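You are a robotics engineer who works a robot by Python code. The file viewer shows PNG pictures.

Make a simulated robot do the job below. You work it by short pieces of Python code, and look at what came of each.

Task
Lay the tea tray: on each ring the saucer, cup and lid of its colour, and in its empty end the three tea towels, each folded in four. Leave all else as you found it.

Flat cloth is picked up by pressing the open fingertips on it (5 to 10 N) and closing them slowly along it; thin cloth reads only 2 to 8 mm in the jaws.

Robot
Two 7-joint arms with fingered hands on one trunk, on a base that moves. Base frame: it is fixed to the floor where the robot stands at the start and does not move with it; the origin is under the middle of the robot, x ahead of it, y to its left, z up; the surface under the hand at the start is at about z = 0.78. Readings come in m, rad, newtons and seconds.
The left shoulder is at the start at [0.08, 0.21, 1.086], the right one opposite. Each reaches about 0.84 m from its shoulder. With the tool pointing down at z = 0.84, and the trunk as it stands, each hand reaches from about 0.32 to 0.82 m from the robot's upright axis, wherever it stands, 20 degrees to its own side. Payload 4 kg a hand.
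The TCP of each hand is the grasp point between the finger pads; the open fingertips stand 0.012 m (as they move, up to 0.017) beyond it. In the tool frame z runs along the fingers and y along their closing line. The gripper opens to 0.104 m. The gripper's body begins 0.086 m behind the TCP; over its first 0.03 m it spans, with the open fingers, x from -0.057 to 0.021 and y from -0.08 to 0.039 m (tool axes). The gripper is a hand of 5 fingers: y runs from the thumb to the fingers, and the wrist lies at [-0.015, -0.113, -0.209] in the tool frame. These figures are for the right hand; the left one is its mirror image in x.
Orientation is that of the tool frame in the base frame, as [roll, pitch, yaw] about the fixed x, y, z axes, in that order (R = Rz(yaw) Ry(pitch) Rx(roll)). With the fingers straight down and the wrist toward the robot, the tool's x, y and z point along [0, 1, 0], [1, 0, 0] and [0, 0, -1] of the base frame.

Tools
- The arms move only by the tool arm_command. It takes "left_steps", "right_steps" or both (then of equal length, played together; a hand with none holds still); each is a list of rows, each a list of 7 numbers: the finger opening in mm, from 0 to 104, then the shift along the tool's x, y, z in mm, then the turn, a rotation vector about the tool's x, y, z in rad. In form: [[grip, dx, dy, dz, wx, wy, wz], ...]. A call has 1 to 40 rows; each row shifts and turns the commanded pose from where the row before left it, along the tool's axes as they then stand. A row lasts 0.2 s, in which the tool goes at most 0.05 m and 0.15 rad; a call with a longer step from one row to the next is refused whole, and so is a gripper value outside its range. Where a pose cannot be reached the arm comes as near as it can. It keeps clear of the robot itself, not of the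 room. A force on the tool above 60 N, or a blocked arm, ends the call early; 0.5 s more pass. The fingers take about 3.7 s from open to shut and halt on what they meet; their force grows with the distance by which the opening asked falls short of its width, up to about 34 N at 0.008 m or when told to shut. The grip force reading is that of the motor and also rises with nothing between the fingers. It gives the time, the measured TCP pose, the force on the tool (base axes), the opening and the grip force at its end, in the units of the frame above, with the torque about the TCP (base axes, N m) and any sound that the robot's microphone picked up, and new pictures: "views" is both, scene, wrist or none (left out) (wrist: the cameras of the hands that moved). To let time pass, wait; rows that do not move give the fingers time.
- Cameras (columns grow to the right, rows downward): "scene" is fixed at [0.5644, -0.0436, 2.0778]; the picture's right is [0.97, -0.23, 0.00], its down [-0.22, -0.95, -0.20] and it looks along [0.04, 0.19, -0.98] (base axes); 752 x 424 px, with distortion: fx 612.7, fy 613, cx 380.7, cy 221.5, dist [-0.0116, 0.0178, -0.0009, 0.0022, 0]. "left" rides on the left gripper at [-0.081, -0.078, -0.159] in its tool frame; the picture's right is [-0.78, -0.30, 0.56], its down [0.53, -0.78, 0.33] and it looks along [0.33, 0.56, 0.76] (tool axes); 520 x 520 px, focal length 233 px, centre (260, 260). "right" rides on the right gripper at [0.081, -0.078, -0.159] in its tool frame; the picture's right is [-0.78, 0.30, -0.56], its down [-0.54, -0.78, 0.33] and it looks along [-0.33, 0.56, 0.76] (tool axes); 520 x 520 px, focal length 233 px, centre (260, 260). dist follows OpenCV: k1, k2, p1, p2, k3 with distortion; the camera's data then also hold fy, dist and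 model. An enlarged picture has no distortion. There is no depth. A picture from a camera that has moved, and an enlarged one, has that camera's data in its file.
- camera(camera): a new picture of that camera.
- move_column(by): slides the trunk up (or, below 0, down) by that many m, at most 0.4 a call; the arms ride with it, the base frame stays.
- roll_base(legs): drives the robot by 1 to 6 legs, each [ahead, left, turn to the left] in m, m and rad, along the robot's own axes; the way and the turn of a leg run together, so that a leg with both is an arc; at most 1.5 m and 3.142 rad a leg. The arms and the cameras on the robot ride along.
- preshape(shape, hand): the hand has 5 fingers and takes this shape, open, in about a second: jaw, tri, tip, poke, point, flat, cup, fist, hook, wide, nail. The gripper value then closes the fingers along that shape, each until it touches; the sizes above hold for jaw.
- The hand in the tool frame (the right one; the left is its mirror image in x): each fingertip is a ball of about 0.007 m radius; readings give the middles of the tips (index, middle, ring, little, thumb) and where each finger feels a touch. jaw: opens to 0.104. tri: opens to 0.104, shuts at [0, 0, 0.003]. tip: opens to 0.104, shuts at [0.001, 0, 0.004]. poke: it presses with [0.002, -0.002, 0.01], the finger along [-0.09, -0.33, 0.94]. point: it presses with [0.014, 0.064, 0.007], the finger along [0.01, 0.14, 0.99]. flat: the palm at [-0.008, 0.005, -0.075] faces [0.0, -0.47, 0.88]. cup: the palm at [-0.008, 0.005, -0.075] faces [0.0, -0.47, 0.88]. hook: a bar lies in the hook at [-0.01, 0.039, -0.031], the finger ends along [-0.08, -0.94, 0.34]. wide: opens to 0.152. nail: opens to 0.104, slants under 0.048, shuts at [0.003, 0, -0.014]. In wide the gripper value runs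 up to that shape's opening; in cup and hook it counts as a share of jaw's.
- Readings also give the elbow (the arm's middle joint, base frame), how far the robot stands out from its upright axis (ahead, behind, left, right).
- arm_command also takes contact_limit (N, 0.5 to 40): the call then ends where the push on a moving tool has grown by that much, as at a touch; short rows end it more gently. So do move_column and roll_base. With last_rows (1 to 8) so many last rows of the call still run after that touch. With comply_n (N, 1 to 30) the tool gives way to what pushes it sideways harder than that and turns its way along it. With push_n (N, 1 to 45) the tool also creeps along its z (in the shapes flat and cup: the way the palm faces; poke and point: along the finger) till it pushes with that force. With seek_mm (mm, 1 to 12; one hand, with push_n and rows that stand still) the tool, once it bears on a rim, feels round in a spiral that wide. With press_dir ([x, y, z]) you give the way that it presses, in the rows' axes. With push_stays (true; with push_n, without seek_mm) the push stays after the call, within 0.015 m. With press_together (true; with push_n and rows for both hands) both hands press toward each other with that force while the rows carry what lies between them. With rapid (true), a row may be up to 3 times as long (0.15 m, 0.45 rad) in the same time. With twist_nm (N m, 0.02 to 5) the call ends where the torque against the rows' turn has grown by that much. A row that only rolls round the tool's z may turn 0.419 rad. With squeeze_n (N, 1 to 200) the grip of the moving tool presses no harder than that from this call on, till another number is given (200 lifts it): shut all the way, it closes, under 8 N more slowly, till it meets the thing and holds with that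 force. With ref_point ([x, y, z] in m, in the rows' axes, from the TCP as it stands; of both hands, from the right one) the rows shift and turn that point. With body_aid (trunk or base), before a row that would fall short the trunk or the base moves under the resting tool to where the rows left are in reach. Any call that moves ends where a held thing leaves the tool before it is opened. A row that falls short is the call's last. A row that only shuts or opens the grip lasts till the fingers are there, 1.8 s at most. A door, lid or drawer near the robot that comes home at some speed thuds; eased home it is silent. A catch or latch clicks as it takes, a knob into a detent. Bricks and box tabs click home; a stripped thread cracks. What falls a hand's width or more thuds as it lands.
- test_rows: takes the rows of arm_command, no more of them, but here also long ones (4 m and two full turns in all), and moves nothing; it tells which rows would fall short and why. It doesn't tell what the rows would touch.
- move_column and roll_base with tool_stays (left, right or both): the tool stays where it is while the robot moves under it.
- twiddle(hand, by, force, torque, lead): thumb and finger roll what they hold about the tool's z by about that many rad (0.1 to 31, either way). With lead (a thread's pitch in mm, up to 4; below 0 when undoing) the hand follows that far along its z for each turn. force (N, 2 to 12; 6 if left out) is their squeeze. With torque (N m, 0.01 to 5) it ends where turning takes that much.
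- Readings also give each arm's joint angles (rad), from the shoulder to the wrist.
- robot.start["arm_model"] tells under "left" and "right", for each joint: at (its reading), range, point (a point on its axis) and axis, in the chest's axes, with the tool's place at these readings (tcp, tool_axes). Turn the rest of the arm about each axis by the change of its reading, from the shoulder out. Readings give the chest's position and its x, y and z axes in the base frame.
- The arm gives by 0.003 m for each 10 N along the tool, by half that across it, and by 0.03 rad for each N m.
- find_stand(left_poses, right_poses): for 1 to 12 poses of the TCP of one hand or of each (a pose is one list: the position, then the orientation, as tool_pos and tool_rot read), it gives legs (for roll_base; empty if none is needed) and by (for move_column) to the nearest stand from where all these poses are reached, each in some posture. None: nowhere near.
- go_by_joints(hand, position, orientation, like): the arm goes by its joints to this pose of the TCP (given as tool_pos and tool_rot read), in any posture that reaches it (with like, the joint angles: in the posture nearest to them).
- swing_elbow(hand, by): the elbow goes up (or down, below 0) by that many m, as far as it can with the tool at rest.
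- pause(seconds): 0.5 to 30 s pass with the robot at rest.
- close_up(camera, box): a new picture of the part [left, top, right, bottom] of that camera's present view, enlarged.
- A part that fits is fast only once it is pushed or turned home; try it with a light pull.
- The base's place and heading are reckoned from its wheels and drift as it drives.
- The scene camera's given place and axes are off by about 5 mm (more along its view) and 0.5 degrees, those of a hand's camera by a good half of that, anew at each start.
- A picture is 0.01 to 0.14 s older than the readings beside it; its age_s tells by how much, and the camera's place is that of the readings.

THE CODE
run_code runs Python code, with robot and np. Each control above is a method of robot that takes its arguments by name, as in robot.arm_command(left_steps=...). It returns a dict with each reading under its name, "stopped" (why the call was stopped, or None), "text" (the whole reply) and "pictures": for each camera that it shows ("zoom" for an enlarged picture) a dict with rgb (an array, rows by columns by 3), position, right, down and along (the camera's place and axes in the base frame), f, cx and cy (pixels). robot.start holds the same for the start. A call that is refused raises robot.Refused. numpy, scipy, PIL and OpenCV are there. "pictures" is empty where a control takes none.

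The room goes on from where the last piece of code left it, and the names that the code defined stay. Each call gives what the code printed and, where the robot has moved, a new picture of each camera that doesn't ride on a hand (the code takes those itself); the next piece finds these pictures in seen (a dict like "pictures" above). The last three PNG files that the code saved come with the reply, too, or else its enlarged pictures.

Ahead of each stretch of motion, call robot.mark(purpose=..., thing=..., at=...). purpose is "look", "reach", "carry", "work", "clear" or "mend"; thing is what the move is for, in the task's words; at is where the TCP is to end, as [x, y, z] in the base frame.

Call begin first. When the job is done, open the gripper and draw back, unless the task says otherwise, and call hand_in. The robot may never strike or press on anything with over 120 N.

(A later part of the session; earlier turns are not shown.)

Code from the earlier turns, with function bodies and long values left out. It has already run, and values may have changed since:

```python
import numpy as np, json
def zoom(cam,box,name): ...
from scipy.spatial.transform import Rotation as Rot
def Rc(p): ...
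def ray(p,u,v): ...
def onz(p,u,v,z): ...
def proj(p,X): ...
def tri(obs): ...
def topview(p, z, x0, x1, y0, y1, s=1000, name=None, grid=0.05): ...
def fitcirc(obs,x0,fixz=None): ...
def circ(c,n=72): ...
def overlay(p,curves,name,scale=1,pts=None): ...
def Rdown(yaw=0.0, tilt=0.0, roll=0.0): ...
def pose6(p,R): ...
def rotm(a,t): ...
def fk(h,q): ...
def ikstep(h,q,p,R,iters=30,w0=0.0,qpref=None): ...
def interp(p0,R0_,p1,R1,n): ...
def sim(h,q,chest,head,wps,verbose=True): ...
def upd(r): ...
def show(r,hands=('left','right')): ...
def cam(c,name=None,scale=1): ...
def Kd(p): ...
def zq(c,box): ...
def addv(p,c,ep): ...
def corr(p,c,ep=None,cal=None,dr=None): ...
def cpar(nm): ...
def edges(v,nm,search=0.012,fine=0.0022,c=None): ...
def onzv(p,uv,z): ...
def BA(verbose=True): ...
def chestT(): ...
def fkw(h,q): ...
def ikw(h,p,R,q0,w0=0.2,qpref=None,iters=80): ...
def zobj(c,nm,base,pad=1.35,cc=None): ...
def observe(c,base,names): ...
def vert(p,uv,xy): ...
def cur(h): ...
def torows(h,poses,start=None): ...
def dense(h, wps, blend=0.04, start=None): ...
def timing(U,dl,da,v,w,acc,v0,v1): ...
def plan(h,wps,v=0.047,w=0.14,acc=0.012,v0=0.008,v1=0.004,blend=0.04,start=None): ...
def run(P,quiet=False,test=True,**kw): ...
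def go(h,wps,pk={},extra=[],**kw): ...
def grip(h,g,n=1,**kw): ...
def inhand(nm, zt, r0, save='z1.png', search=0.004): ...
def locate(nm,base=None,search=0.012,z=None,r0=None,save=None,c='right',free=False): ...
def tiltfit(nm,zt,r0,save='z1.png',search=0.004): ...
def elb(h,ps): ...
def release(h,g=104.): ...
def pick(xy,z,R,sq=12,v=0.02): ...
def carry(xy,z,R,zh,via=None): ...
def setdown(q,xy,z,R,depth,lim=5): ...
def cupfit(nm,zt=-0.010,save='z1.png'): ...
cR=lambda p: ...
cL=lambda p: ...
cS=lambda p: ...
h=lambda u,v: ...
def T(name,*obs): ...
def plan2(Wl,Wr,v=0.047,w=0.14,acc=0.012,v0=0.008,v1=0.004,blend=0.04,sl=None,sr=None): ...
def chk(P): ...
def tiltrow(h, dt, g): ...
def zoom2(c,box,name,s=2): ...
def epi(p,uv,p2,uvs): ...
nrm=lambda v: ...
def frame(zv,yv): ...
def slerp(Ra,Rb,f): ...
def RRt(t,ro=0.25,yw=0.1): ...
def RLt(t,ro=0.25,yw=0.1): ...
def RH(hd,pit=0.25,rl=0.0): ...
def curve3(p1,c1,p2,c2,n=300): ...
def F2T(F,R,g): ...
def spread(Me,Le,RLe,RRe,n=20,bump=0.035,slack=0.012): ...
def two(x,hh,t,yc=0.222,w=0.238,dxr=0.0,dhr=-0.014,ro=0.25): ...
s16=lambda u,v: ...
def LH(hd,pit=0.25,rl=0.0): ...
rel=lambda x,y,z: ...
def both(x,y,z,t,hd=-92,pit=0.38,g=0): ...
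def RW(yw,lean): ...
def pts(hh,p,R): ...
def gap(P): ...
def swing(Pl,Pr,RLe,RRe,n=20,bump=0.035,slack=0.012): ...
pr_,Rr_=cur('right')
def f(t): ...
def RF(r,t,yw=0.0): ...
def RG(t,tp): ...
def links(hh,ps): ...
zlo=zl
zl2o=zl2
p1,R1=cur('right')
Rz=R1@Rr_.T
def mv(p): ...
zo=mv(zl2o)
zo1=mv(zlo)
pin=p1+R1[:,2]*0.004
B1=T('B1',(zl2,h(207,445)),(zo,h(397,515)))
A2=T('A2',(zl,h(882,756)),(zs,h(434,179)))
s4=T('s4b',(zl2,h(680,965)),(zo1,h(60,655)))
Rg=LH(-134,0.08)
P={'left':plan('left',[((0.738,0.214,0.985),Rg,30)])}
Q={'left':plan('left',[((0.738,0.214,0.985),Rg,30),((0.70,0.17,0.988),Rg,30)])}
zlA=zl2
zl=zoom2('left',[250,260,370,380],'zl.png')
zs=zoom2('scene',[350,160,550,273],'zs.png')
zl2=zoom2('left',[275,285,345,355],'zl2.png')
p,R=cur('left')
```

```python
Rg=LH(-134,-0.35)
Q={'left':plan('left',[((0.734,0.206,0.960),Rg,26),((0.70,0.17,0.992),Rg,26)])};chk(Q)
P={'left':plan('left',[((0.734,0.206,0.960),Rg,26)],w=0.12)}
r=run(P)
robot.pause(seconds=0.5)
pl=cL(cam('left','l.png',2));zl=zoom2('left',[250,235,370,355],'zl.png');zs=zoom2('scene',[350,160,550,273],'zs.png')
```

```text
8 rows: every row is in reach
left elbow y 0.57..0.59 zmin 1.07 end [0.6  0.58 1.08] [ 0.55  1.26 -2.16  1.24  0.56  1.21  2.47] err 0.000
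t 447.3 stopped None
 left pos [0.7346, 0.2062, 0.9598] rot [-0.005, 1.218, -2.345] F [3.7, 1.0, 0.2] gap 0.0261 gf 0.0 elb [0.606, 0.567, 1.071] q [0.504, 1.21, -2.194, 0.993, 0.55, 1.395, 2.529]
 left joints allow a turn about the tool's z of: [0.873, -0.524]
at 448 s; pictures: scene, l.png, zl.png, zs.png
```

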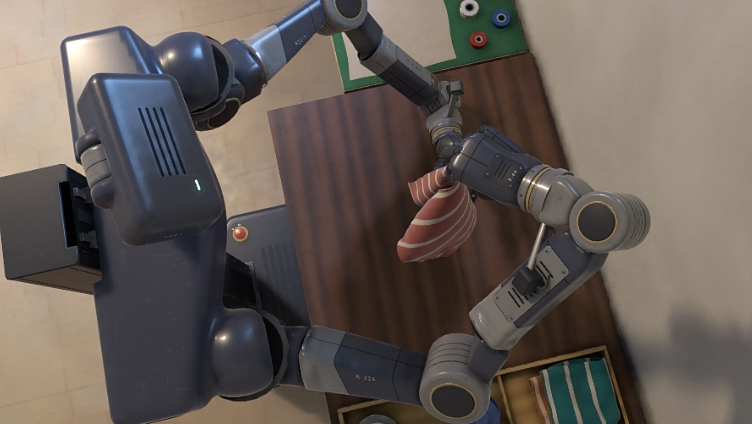

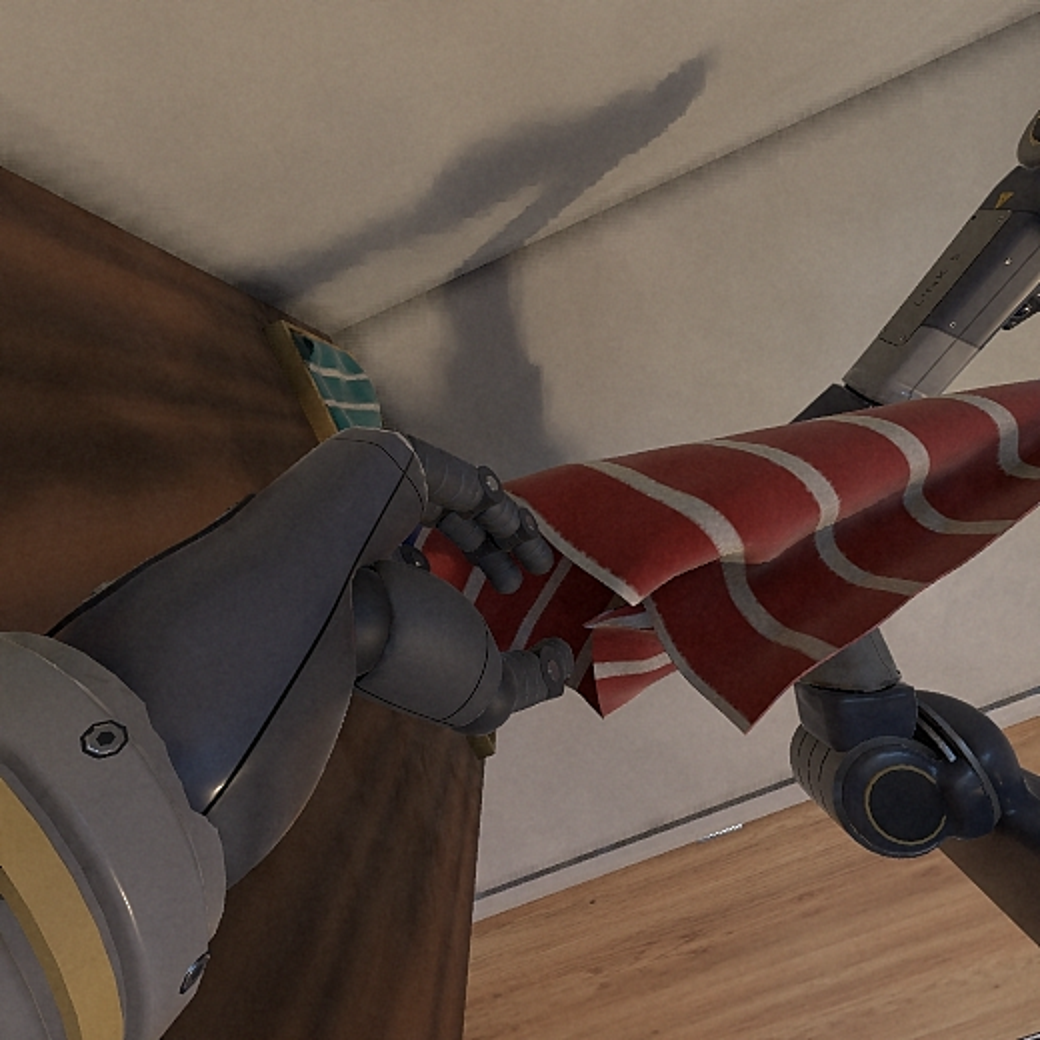

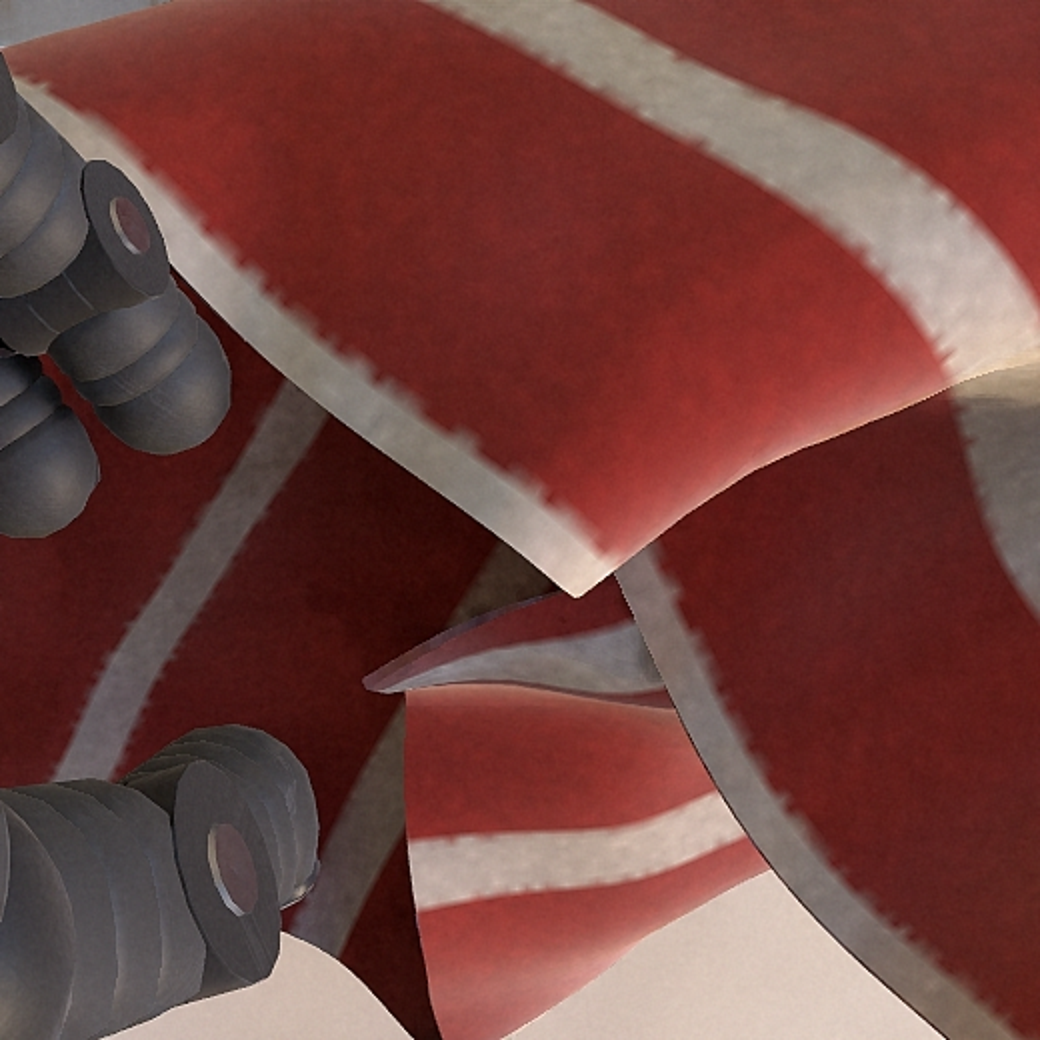

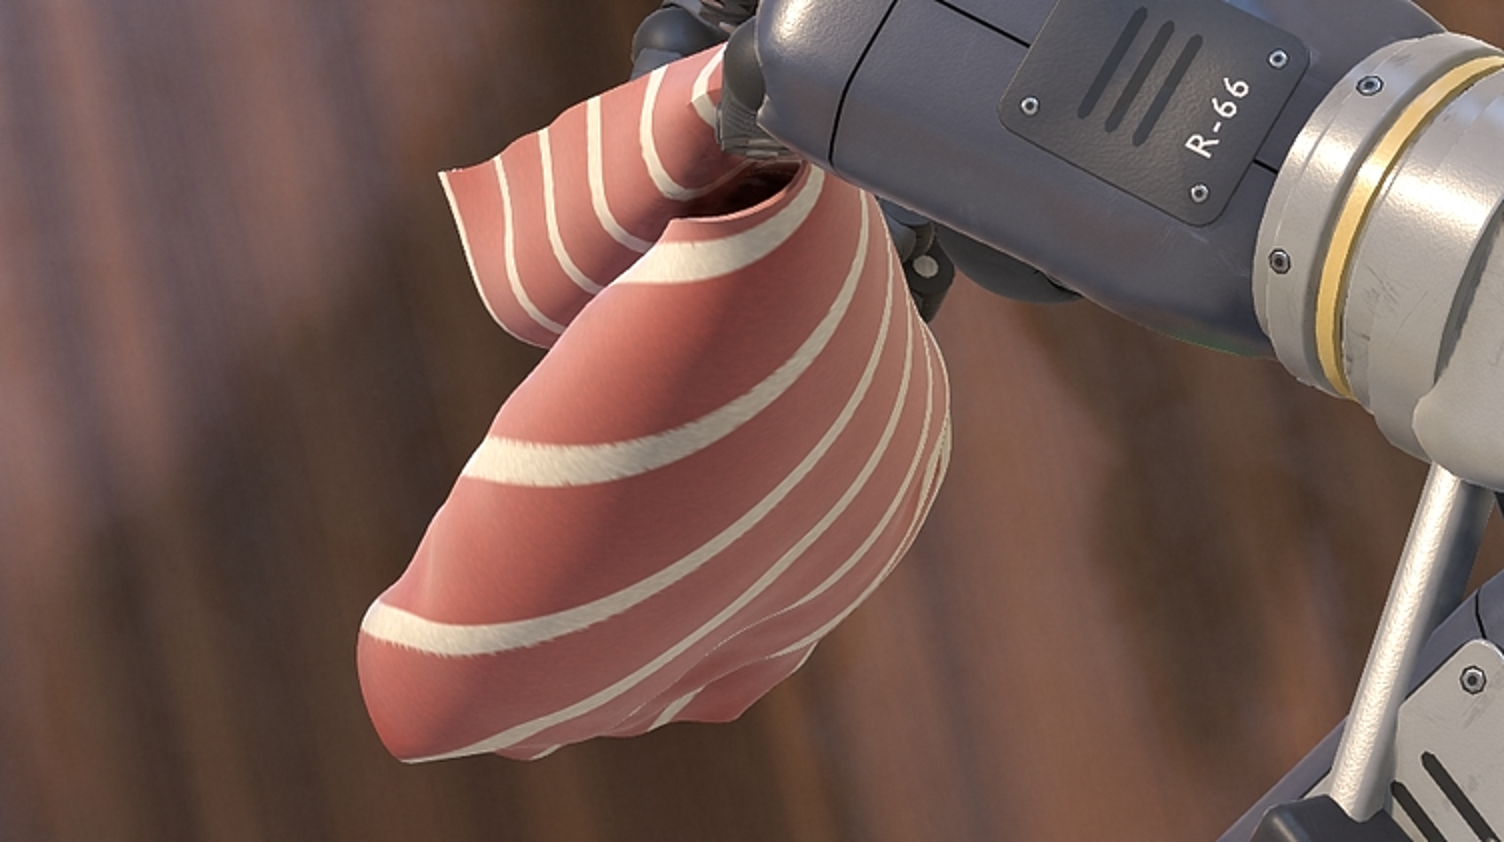

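```python
zlB=zl2
p,R=cur('left')
def TT(n,*o):
    X=T(n,*o);print('    tool',(R.T@(X-p)*1000).round(0),'dist pin',np.linalg.norm(X-pin).round(3));return X
B1=TT('B1',(zlB,h(172,440)),(zl,h(364,684)))
TT('B1a',(zlA,h(207,445)),(zl,h(364,684)))
s5=TT('s5',(zlB,h(498,675)),(zl,h(412,876)))
TT('s5a',(zlA,h(455,675)),(zl,h(412,876)))
TT('bend',(zlB,h(385,408)),(zl,h(406,700)))
TT('hem',(zlB,h(322,347)),(zl,h(578,596)))
TT('A2',(pl,h(748,733)),(zs,h(439,173)))
print('edgeB');E=curve3(zl,[(450,630),(520,606),(560,594)],zlB,[(172,436),(250,358),(370,295),(450,250),(540,203)])
print([(R.T@(X-p)*1000).round(0) for X in E])
print('hem in');E=curve3(zl,[(620,585),(660,680),(720,800),(800,900)],zlB,[(485,135),(540,205),(600,310),(670,405),(790,560),(940,775),(1030,960)])
print([(R.T@(X-p)*1000).round(0) for X in E])
```

```text
B1 [0.7067 0.1757 0.9763] [0.0, 0.0]
    tool [-1.  1. 44.] dist pin 0.29
B1a [0.7104 0.1812 0.9771] [0.0011, 0.0011]
    tool [-4. -0. 39.] dist pin 0.29
s5 [0.6682 0.1514 0.9719] [0.0007, 0.0007]
    tool [ 18. -10.  84.] dist pin 0.299
s5a [0.6749 0.1587 0.9733] [0.0018, 0.0018]
    tool [ 13. -10.  76.] dist pin 0.296
bend [0.6914 0.1532 0.9797] [0.0006, 0.0006]
    tool [ 5.  6. 71.] dist pin 0.288
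hem [0.717  0.1983 0.9993] [0.0006, 0.0006]
    tool [-31.  -7.  30.] dist pin 0.269
A2 [0.6669 0.2271 1.019 ] [0.0001, 0.0001]
    tool [-44. -63.  50.] dist pin 0.257
edgeB
(450, 630) [371. 295.] [0.7019 0.1609 0.9877] 0.0000
(520, 606) [444. 254.] [0.704  0.1663 0.996 ] 0.0000
(560, 594) [454. 248.] [0.7073 0.1744 0.9999] 0.0000
[array([-7.,  8., 62.]), array([-17.,   6.,  59.]), array([-23.,   2.,  53.])]
hem in
(620, 585) [548. 220.] [0.7059 0.1751 1.0063] 0.0001
(660, 680) [645. 371.] [0.6958 0.1788 1.0061] 0.0000
(720, 800) [788. 557.] [0.6824 0.1828 1.0069] 0.0000
(800, 900) [910. 732.] [0.6748 0.193  1.0094] 0.0000
[array([-29.,   1.,  56.]), array([-27.,  -9.,  60.]), array([-26., -21.,  66.]), array([-29., -34.,  65.])]
at 448 s; pictures: none, as the robot has not moved
```

```python
Rg=LH(-127,-0.35);F=np.array([0.6985,0.1635,0.9895])
P={'left':plan('left',[((0.715,0.184,0.972),LH(-130,-0.35),26),(F-0.004*Rg[:,2],Rg,26)],v=0.015,blend=0.015)}
chk(P)
r=run(P)
robot.pause(seconds=0.5)
pl=cL(cam('left','l.png',2));zl=zoom2('left',[220,245,330,355],'zl.png');zs=zoom2('scene',[350,160,550,273],'zs.png')
```

```text
5 rows: every row is in reach
left elbow y 0.57..0.59 zmin 1.07 end [0.59 0.59 1.07] [ 0.62  1.23 -2.16  1.34  0.61  1.09  2.36] err 0.000
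t 449.8 stopped None
 left pos [0.7006, 0.1662, 0.9881] rot [0.0, 1.227, -2.218] F [3.3, 2.7, -0.8] gap 0.0261 gf 0.0 elb [0.587, 0.596, 1.075] q [0.623, 1.227, -2.155, 1.353, 0.6, 1.072, 2.356]
 left joints allow a turn about the tool's z of: [1.396, -0.698]
at 451 s; pictures: scene, l.png, zl.png, zs.png
```

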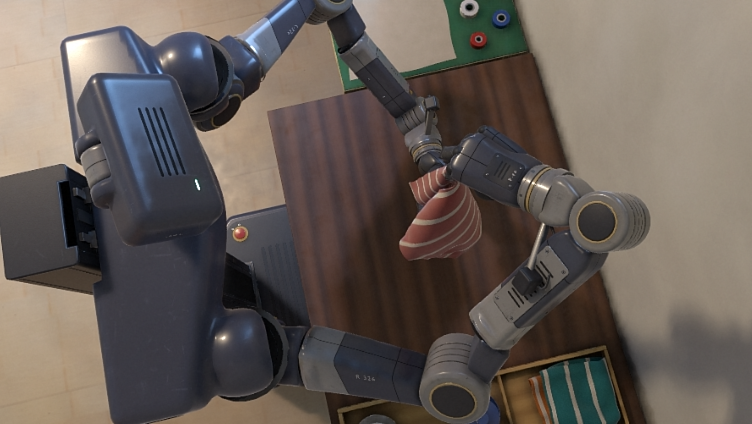

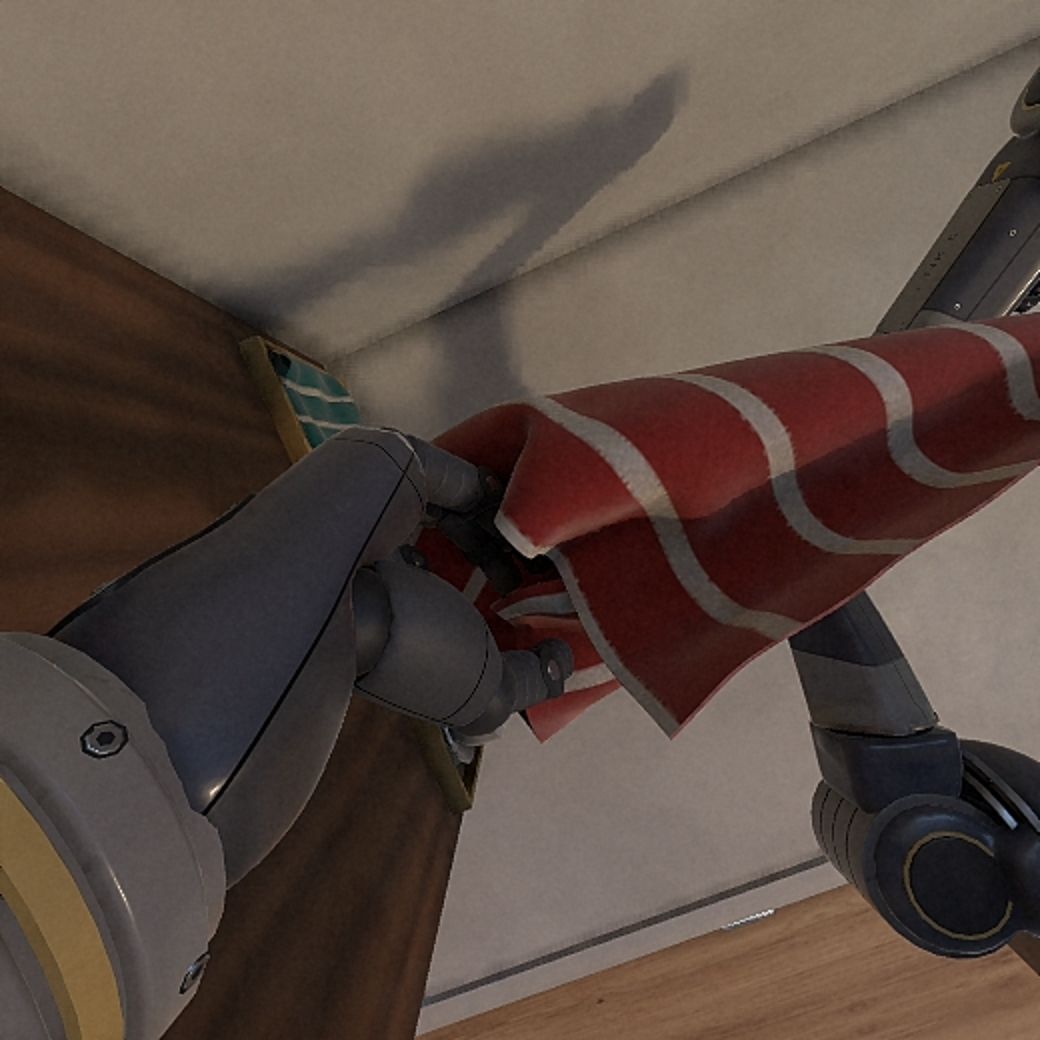

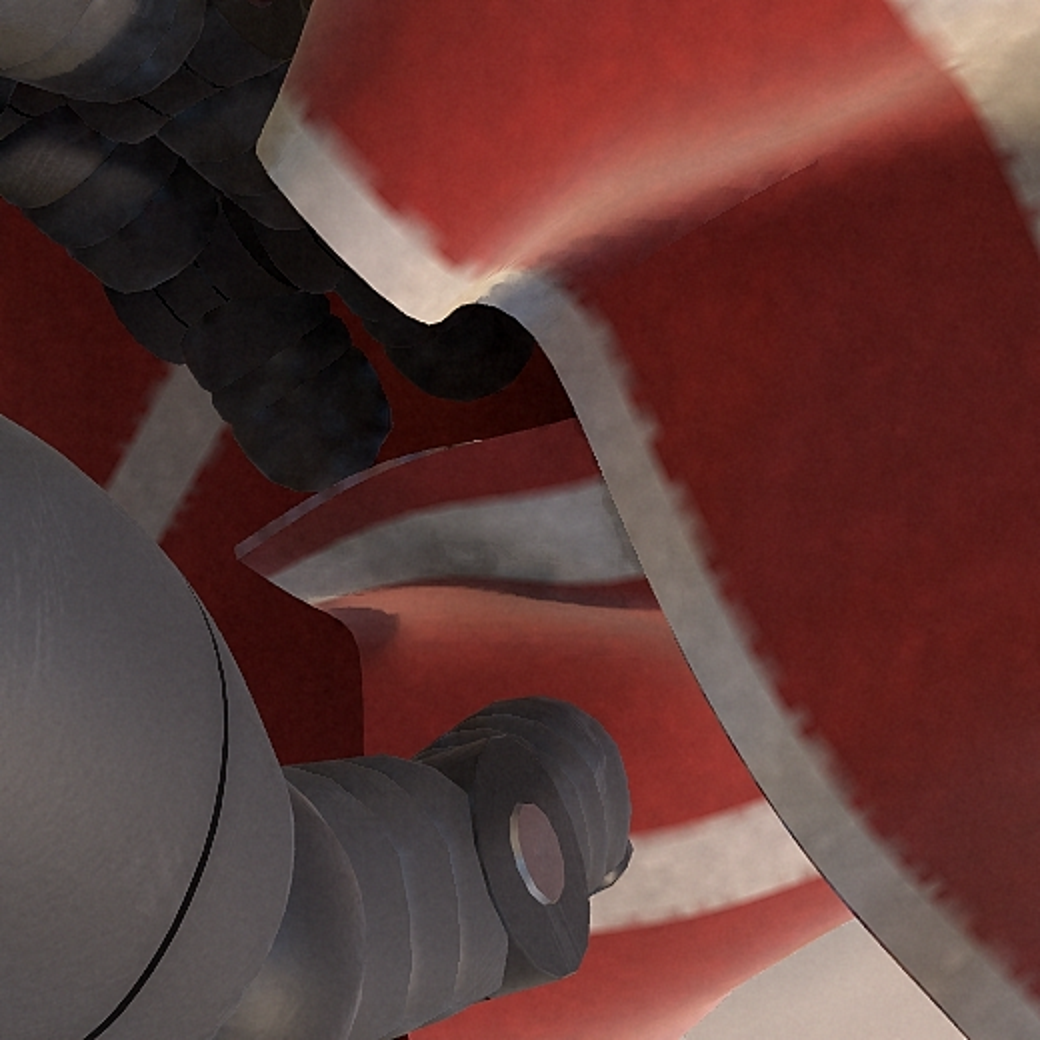

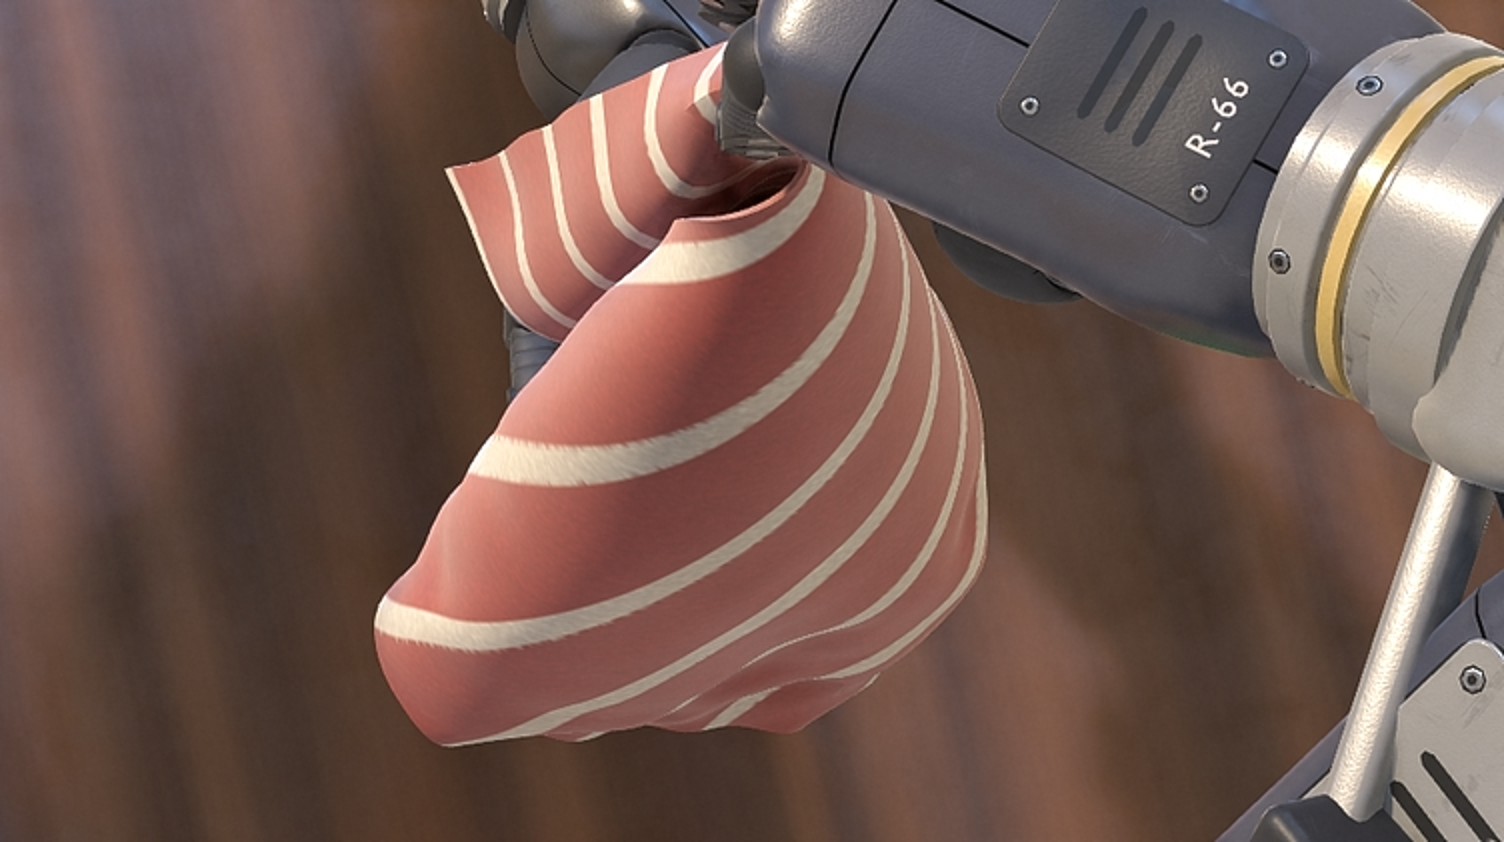

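```python
p,R=cur('left')
for nm,uv in (('B1',(236,550)),('bend',(352,628)),('edge',(575,420)),('hem',(432,322)),('hem2',(600,470)),('hem3',(720,720))):
    o,r_=ray(zl,*h(*uv));print(nm)
    for t in np.arange(0.165,0.23,0.01):print('  ',(o+r_*t).round(3),np.linalg.norm(o+r_*t-pin).round(3),(R.T@(o+r_*t-p)*1000).round(0))
print(proj(zl,[p+R@np.array(t) for t in ([0,0,0.004],[-0.009,0,0.004],[0.009,0,0.004])])*2)
```

```text
B1
   [0.715 0.192 0.979] 0.289 [ -1.  -4. -31.]
   [0.713 0.182 0.977] 0.29 [  4.   1. -23.]
   [0.711 0.173 0.975] 0.292 [  8.   5. -15.]
   [0.709 0.163 0.973] 0.294 [13.  9. -8.]
   [0.707 0.153 0.971] 0.296 [18. 13.  0.]
   [0.705 0.144 0.969] 0.299 [23. 17.  8.]
   [0.703 0.134 0.967] 0.302 [28. 21. 16.]
bend
   [0.707 0.193 0.984] 0.283 [ -5. -11. -25.]
   [0.704 0.183 0.983] 0.284 [ -1.  -7. -17.]
   [0.702 0.174 0.981] 0.285 [ 4. -3. -9.]
   [0.699 0.164 0.98 ] 0.287 [ 9.  0. -1.]
   [0.697 0.155 0.978] 0.289 [13.  4.  8.]
   [0.694 0.145 0.977] 0.292 [18.  8. 16.]
   [0.692 0.135 0.975] 0.294 [22. 12. 24.]
edge
   [0.714 0.189 1.005] 0.262 [-25.  -3. -19.]
   [0.712 0.179 1.005] 0.262 [-22.   1. -11.]
   [0.71  0.17  1.005] 0.262 [-19.   5.  -2.]
   [0.708 0.16  1.005] 0.262 [-15.  10.   6.]
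   [0.706 0.15  1.004] 0.263 [-12.  14.  15.]
   [0.704 0.14  1.004] 0.265 [-9. 18. 23.]
   [0.702 0.13  1.004] 0.266 [-5. 22. 32.]
hem
   [0.725 0.188 0.998] 0.269 [-20.   6. -26.]
   [0.723 0.178 0.998] 0.269 [-17.  11. -18.]
   [0.722 0.168 0.997] 0.27 [-13.  16. -10.]
   [0.72  0.158 0.996] 0.271 [-10.  21.  -2.]
   [0.719 0.148 0.996] 0.272 [-6. 26.  6.]
   [0.717 0.138 0.995] 0.274 [-2. 30. 14.]
   [0.716 0.128 0.994] 0.276 [ 1. 35. 22.]
hem2
   [0.71  0.19  1.006] 0.262 [-25.  -7. -17.]
   [0.708 0.18  1.005] 0.261 [-22.  -3.  -9.]
   [0.705 0.171 1.005] 0.262 [-18.   1.  -0.]
   [0.703 0.161 1.005] 0.262 [-15.   5.   8.]
   [0.701 0.151 1.005] 0.263 [-12.   9.  17.]
   [0.698 0.141 1.004] 0.264 [-8. 13. 25.]
   [0.696 0.132 1.004] 0.266 [-5. 17. 34.]
hem3
   [0.691 0.196 1.007] 0.262 [-24. -25. -11.]
   [0.688 0.186 1.006] 0.262 [-20. -22.  -2.]
   [0.684 0.177 1.006] 0.262 [-17. -19.   7.]
   [0.681 0.168 1.006] 0.262 [-13. -17.  16.]
   [0.677 0.158 1.006] 0.263 [-10. -14.  25.]
   [0.674 0.149 1.006] 0.265 [ -6. -11.  34.]
   [0.671 0.139 1.005] 0.266 [-3. -8. 43.]
[[458.12935582 593.62807678]
 [541.27259442 544.64836381]
 [377.5883983  641.07478499]]
at 451 s; pictures: none, as the robot has not moved
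```

```python
r=grip('left',0,squeeze_n=19)
print(r.get('left_touch'))
zl=zoom2('left',[220,245,330,355],'zl.png')
```

```text
t 452.8 stopped None
 left pos [0.7004, 0.1663, 0.9882] rot [0.0, 1.227, -2.218] F [3.3, 2.9, -1.0] gap 0.0000 gf 19.0 elb [0.587, 0.596, 1.075] q [0.623, 1.227, -2.155, 1.353, 0.6, 1.072, 2.356]
 left_mean force: [3.31, 2.78, -0.85]
 right_mean force: [0.11, 1.58, 0.14]
 left joints allow a turn about the tool's z of: [1.396, -0.698]
 tips [[-0.0056, 0.004, 0.0035], [0.0093, -0.0024, 0.0029], [0.0251, -0.0072, -0.0598], [0.0354, -0.0079, -0.067], [-0.0013, -0.0078, 0.0036]]
None
at 453 s; pictures: scene, zl.png
```

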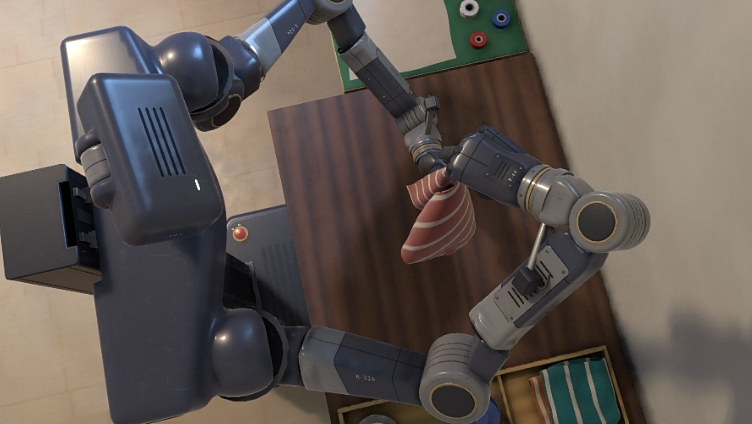

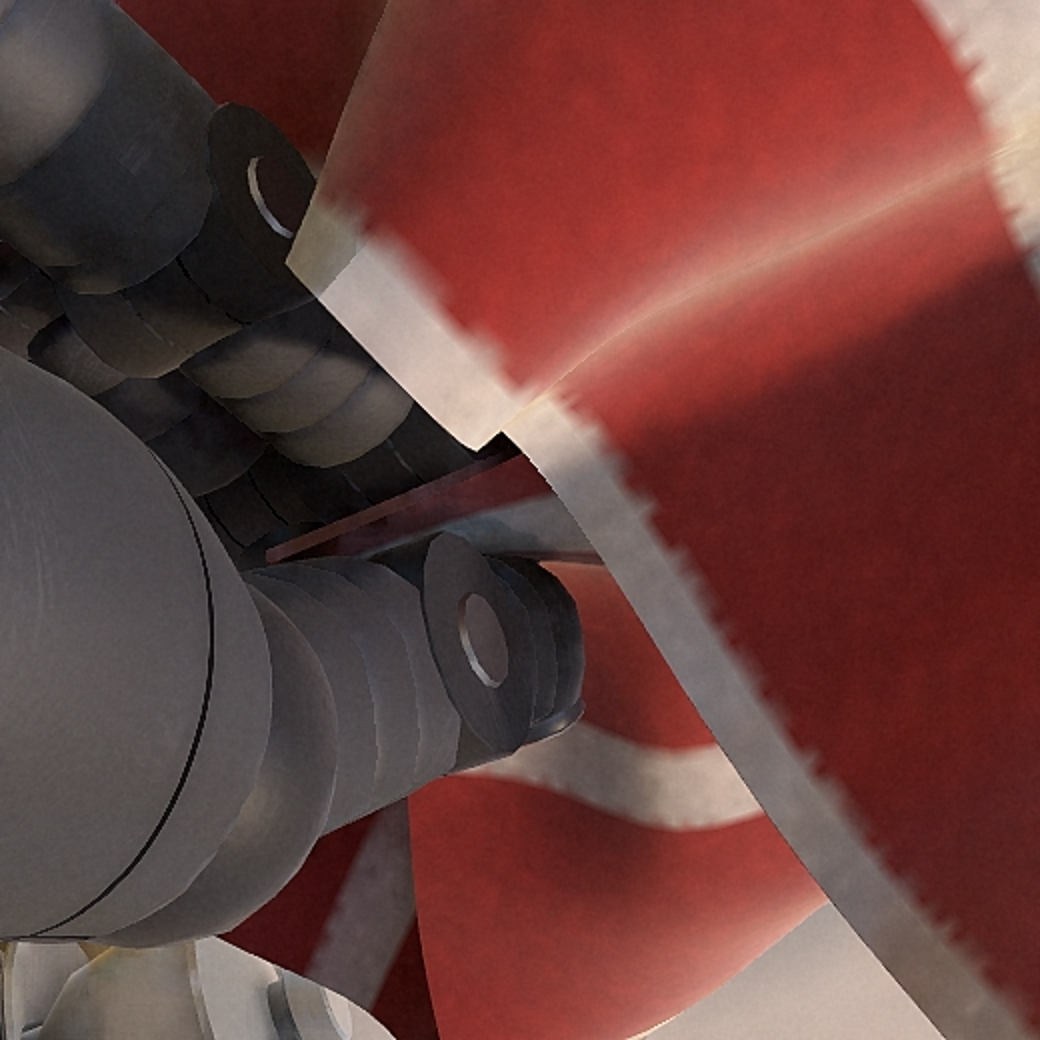

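```python
P=plan2([((0.715,0.178,0.990),LH(-118,-0.3),0),((0.765,0.225,0.995),LH(-95,0.05),0)],[((0.725,0.168,1.267),Rdown(1.4,0.35,-0.15),0),((0.775,0.155,1.262),Rdown(0.35,0.35,0.0),0)],v=0.03,w=0.13)
chk(P);print([round(float(np.linalg.norm(a[0]-b[0])),3) for a,b in zip(P['left'],P['right'])])
robot.mark(purpose='work',thing='red tea towel',at=[0.765,0.225,0.995])
r=run(P)
ps=cS(cam('scene','s.png',2));pl=cL(cam('left','l.png',2));pr=cR(cam('right','r.png',2))
```

```text
18 rows: every row is in reach
left elbow y 0.60..0.67 zmin 1.07 end [0.5  0.67 1.09] [ 1.03  1.28 -2.01  1.76  0.73  0.35  1.96] err 0.000
right elbow y -0.23..-0.11 zmin 1.22 end [ 0.55 -0.2   1.32] [ 0.75  2.14 -0.99  1.71  1.51 -1.31  0.88] err 0.001
[0.282, 0.281, 0.281, 0.28, 0.28, 0.279, 0.278, 0.278, 0.277, 0.276, 0.276, 0.275, 0.275, 0.275, 0.275, 0.276, 0.276, 0.276]
t 457.8 stopped None
 left pos [0.7648, 0.2252, 0.9945] rot [-3.105, 1.525, 1.518] F [3.0, 1.4, -0.6] gap 0.0000 gf 18.7 elb [0.497, 0.672, 1.086] q [1.03, 1.276, -2.011, 1.765, 0.724, 0.346, 1.962]
 right pos [0.7743, 0.1547, 1.2617] rot [2.794, 0.003, 1.922] F [1.2, 0.6, 0.4] gap 0.0000 gf 20.1 elb [0.616, -0.159, 1.238] q [0.51, 1.862, -0.771, 1.721, 1.199, -1.67, 0.796]
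 left joints allow a turn about the tool's z of: [6.283, -0.524]
 right joints allow a turn about the tool's z of: [0.0, -1.92]
at 459 s; pictures: scene, s.png, l.png, r.png
```

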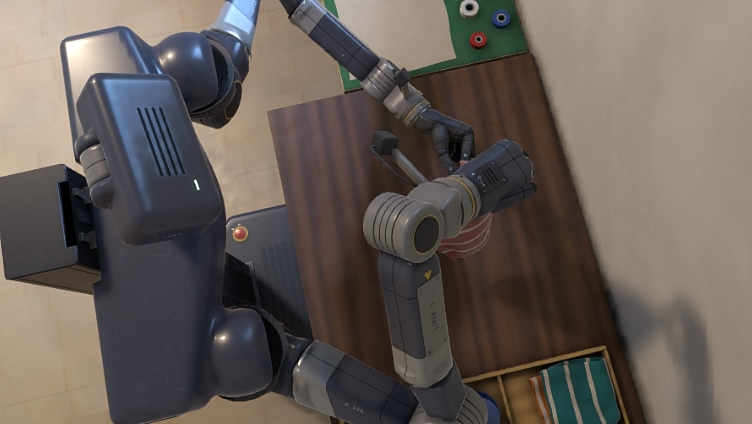

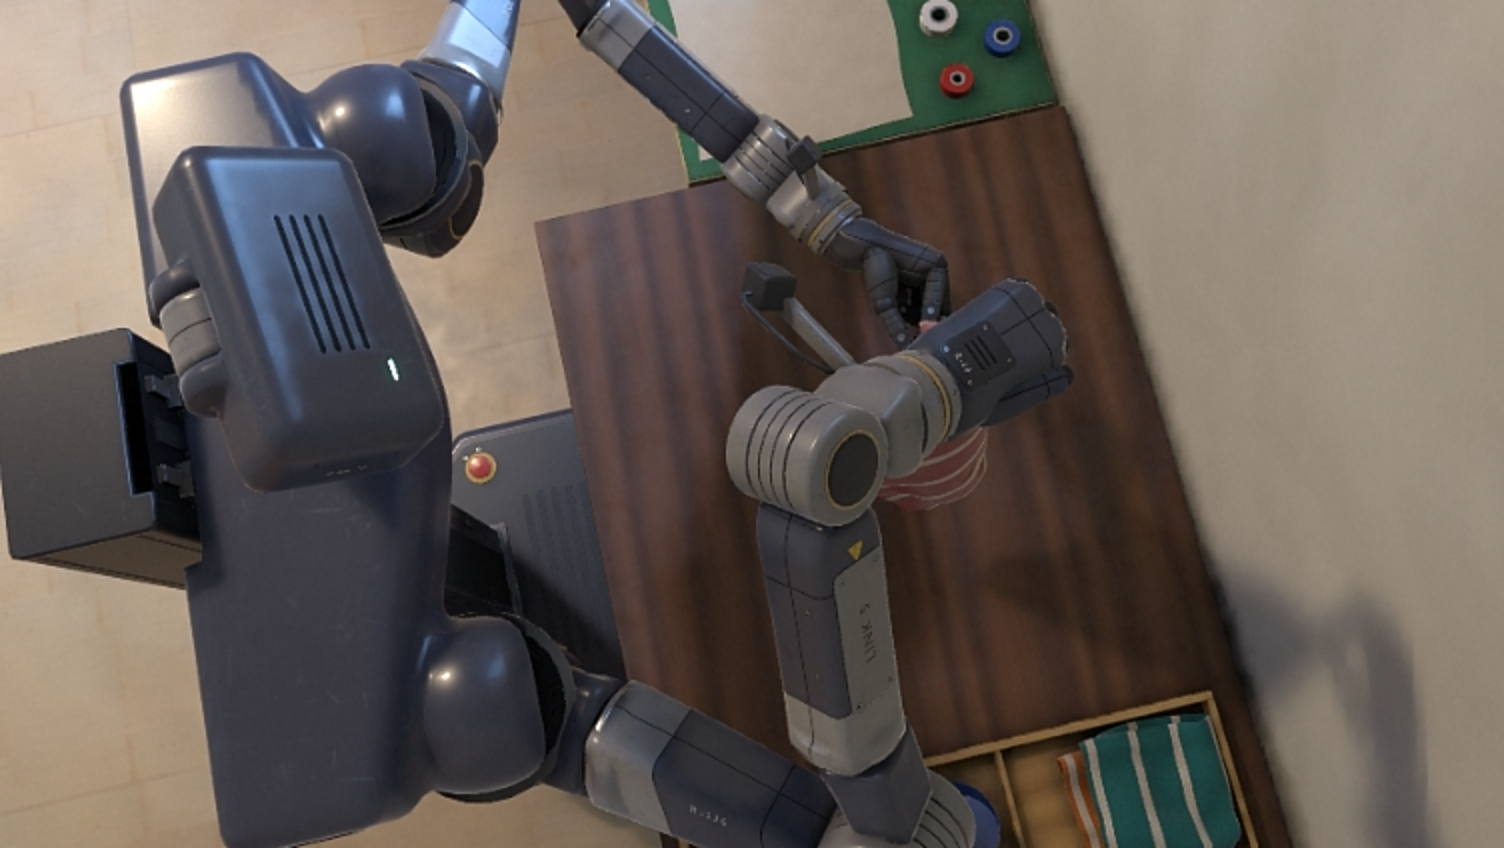

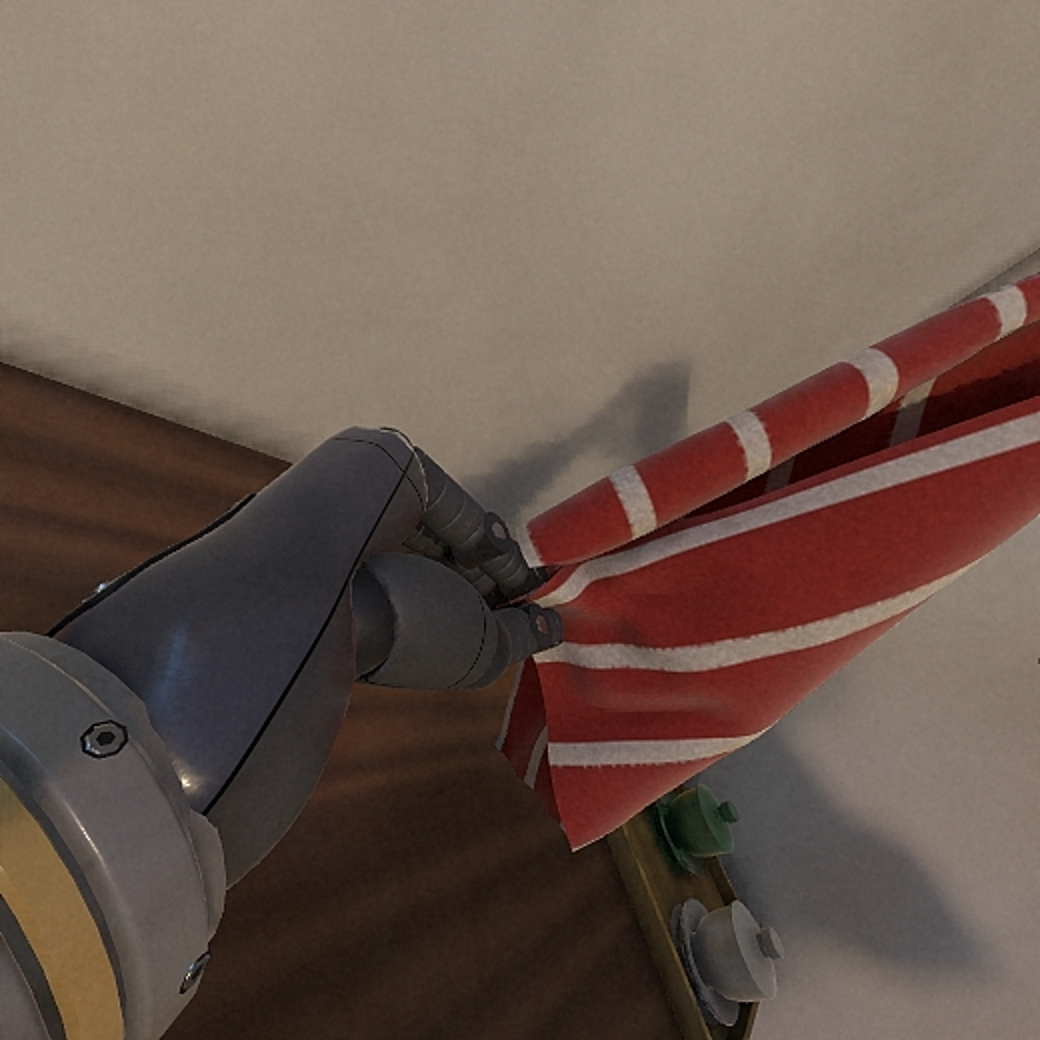

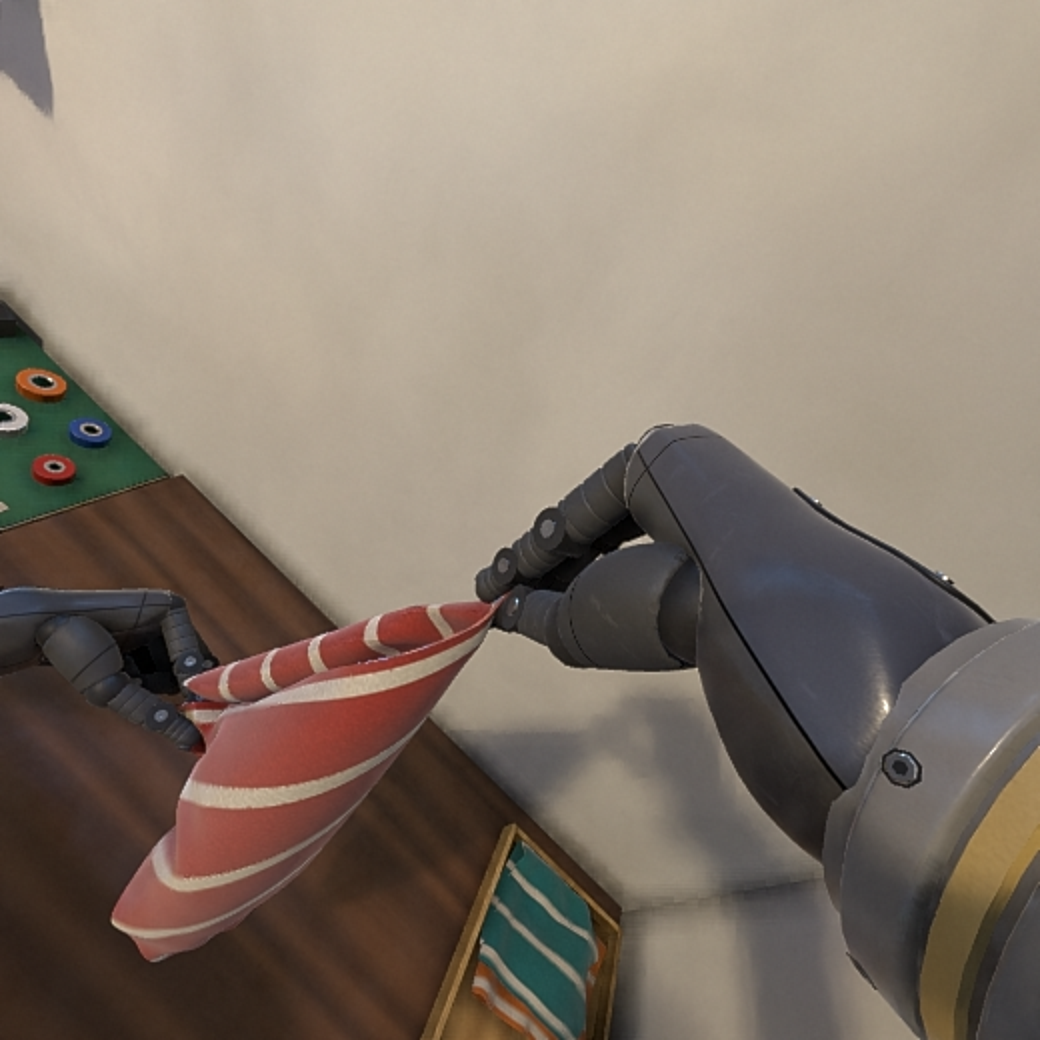

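```python
P=spread((0.84,0.22,1.10),0.280,RLt(0.25),RRt(0.25),n=15,bump=0.04,slack=0.006)
chk(P);print(gap(P))
robot.mark(purpose='work',thing='red tea towel',at=[0.84,0.36,1.10])
r=run(P)
robot.pause(seconds=0.6)
ps=cS(cam('scene','s.png',2));pl=cL(cam('left','l.png',2));pr=cR(cam('right','r.png',2))
```

```text
L0 0.2765073959227854
15 rows: left hand would fall short: row 7, 8, 9, 10, 11, 12, 13, 14, 15 (row 7: the arm would meet the robot's body; short by 0.019 m and 0.105 rad; another posture of the arm reaches the last pose; with body_aid the robot looks for a place from which the rows are in reach)
left elbow y 0.61..0.68 zmin 1.10 end [0.52 0.61 1.34] [ 0.83  2.14 -2.15  1.9   0.02  0.14  2.98] err 0.235
right elbow y -0.21..-0.16 zmin 1.08 end [ 0.57 -0.21  1.08] [ 0.74  1.34 -0.96  1.83  0.96 -1.42  0.81] err 0.000
0.2257917191211073
NOT MOVED: left hand would fall short: row 7, 8, 9, 10, 11, 12, 13, 14, 15 (row 7: the arm would meet the robot's body; short by 0.019 m and 0.105 rad; another posture of the arm reaches the last pose; with body_aid the robot looks for a place from which the rows are in reach)
left fingertips at the last pose, as now bent (base frame): [[0.843, 0.352, 1.1], [0.837, 0.37, 1.095], [0.825, 0.402, 1.156], [0.825, 0.415, 1.157], [0.832, 0.359, 1.095]]
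right fingertips at the last pose, as now bent (base frame): [[0.84, 0.094, 1.099], [0.844, 0.075, 1.095], [0.826, 0.039, 1.155], [0.826, 0.026, 1.156], [0.837, 0.083, 1.095]]
Traceback (most recent call last):
  File "code201", line 5, in <module>
    r=run(P)
  File "code19", line 40, in run
    if not t.startswith('every row is in reach'): print('NOT MOVED:',t);raise RuntimeError('reach')
                                                                        ^^^^^^^^^^^^^^^^^^^^^^^^^^^
RuntimeError: reach
at 460 s; pictures: scene
```

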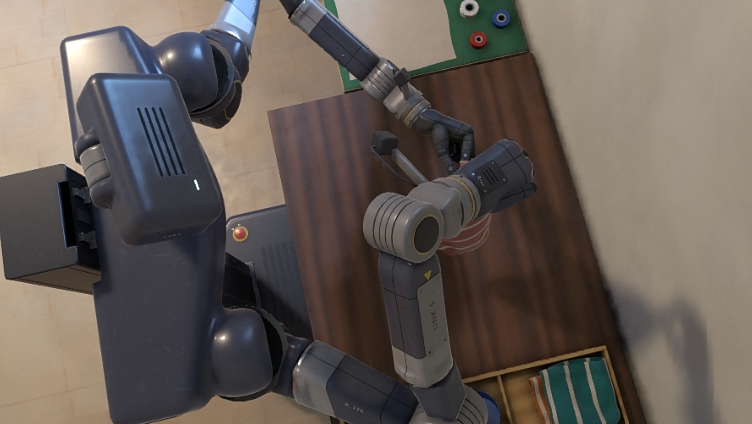

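```python
def variant(Rm,k,n=16):
    P=spread((0.84,0.22,1.10),0.280,RLt(0.25),RRt(0.25),n=n,bump=0.04,slack=0.006)
    R0=cur('left')[1];L=[]
    for i,(p,R,g) in enumerate(P['left']):
        j=i+1
        L.append((p,slerp(R0,Rm,j/k) if j<=k else slerp(Rm,RLt(0.25),(j-k)/(n-k)),g))
    P['left']=L;return P
for hd,pit,rl,k in ((-70,0.2,0,4),(-65,0.3,0,5),(-60,0.2,0,5),(-70,0.1,0.3,4),(-70,0.2,-0.3,5),(-55,0.4,0,6)):
    P=variant(LH(hd,pit,rl),k)
    print(hd,pit,rl,k,max(np.linalg.norm(np.array(r_[4:])) for r_ in torows('left',P['left'])).round(3));chk(P)
```

```text
L0 0.2765073959227854
-70 0.2 0 4 0.116
16 rows: every row is in reach
left elbow y 0.61..0.70 zmin 0.94 end [0.49 0.67 1.27] [ 1.05  1.92 -1.46  1.81  1.44 -0.77  0.95] err 0.000
right elbow y -0.21..-0.16 zmin 1.08 end [ 0.57 -0.21  1.08] [ 0.74  1.34 -0.96  1.83  0.96 -1.42  0.81] err 0.000
L0 0.2765073959227854
-65 0.3 0 5 0.116
16 rows: every row is in reach
left elbow y 0.61..0.69 zmin 0.95 end [0.5  0.67 1.23] [ 1.02  1.79 -1.36  1.81  1.35 -0.91  0.92] err 0.000
right elbow y -0.21..-0.16 zmin 1.08 end [ 0.57 -0.21  1.08] [ 0.74  1.34 -0.96  1.83  0.96 -1.42  0.81] err 0.000
L0 0.2765073959227854
-60 0.2 0 5 0.126
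16 rows: every row is in reach
left elbow y 0.55..0.68 zmin 0.90 end [0.51 0.67 1.19] [ 0.99  1.66 -1.26  1.81  1.27 -1.04  0.88] err 0.000
right elbow y -0.21..-0.16 zmin 1.08 end [ 0.57 -0.21  1.08] [ 0.74  1.34 -0.96  1.83  0.96 -1.42  0.81] err 0.000
L0 0.2765073959227854
-70 0.1 0.3 4 0.129
16 rows: every row is in reach
left elbow y 0.58..0.70 zmin 0.94 end [0.54 0.58 1.34] [ 0.69  2.14 -2.31  1.96  0.52  0.25  2.75] err 0.357
right elbow y -0.21..-0.16 zmin 1.08 end [ 0.57 -0.21  1.08] [ 0.74  1.34 -0.96  1.83  0.96 -1.42  0.81] err 0.000
L0 0.2765073959227854
-70 0.2 -0.3 5 0.12
16 rows: every row is in reach
left elbow y 0.64..0.70 zmin 0.98 end [0.5  0.67 1.24] [ 1.03  1.85 -1.4   1.81  1.39 -0.85  0.94] err 0.000
right elbow y -0.21..-0.16 zmin 1.08 end [ 0.57 -0.21  1.08] [ 0.74  1.34 -0.96  1.83  0.96 -1.42  0.81] err 0.000
L0 0.2765073959227854
-55 0.4 0 6 0.13
16 rows: every row is in reach
left elbow y 0.59..0.68 zmin 0.94 end [0.52 0.67 1.16] [ 0.96  1.59 -1.2   1.81  1.22 -1.11  0.85] err 0.000
right elbow y -0.21..-0.16 zmin 1.08 end [ 0.57 -0.21  1.08] [ 0.74  1.34 -0.96  1.83  0.96 -1.42  0.81] err 0.000
at 460 s; pictures: scene
```

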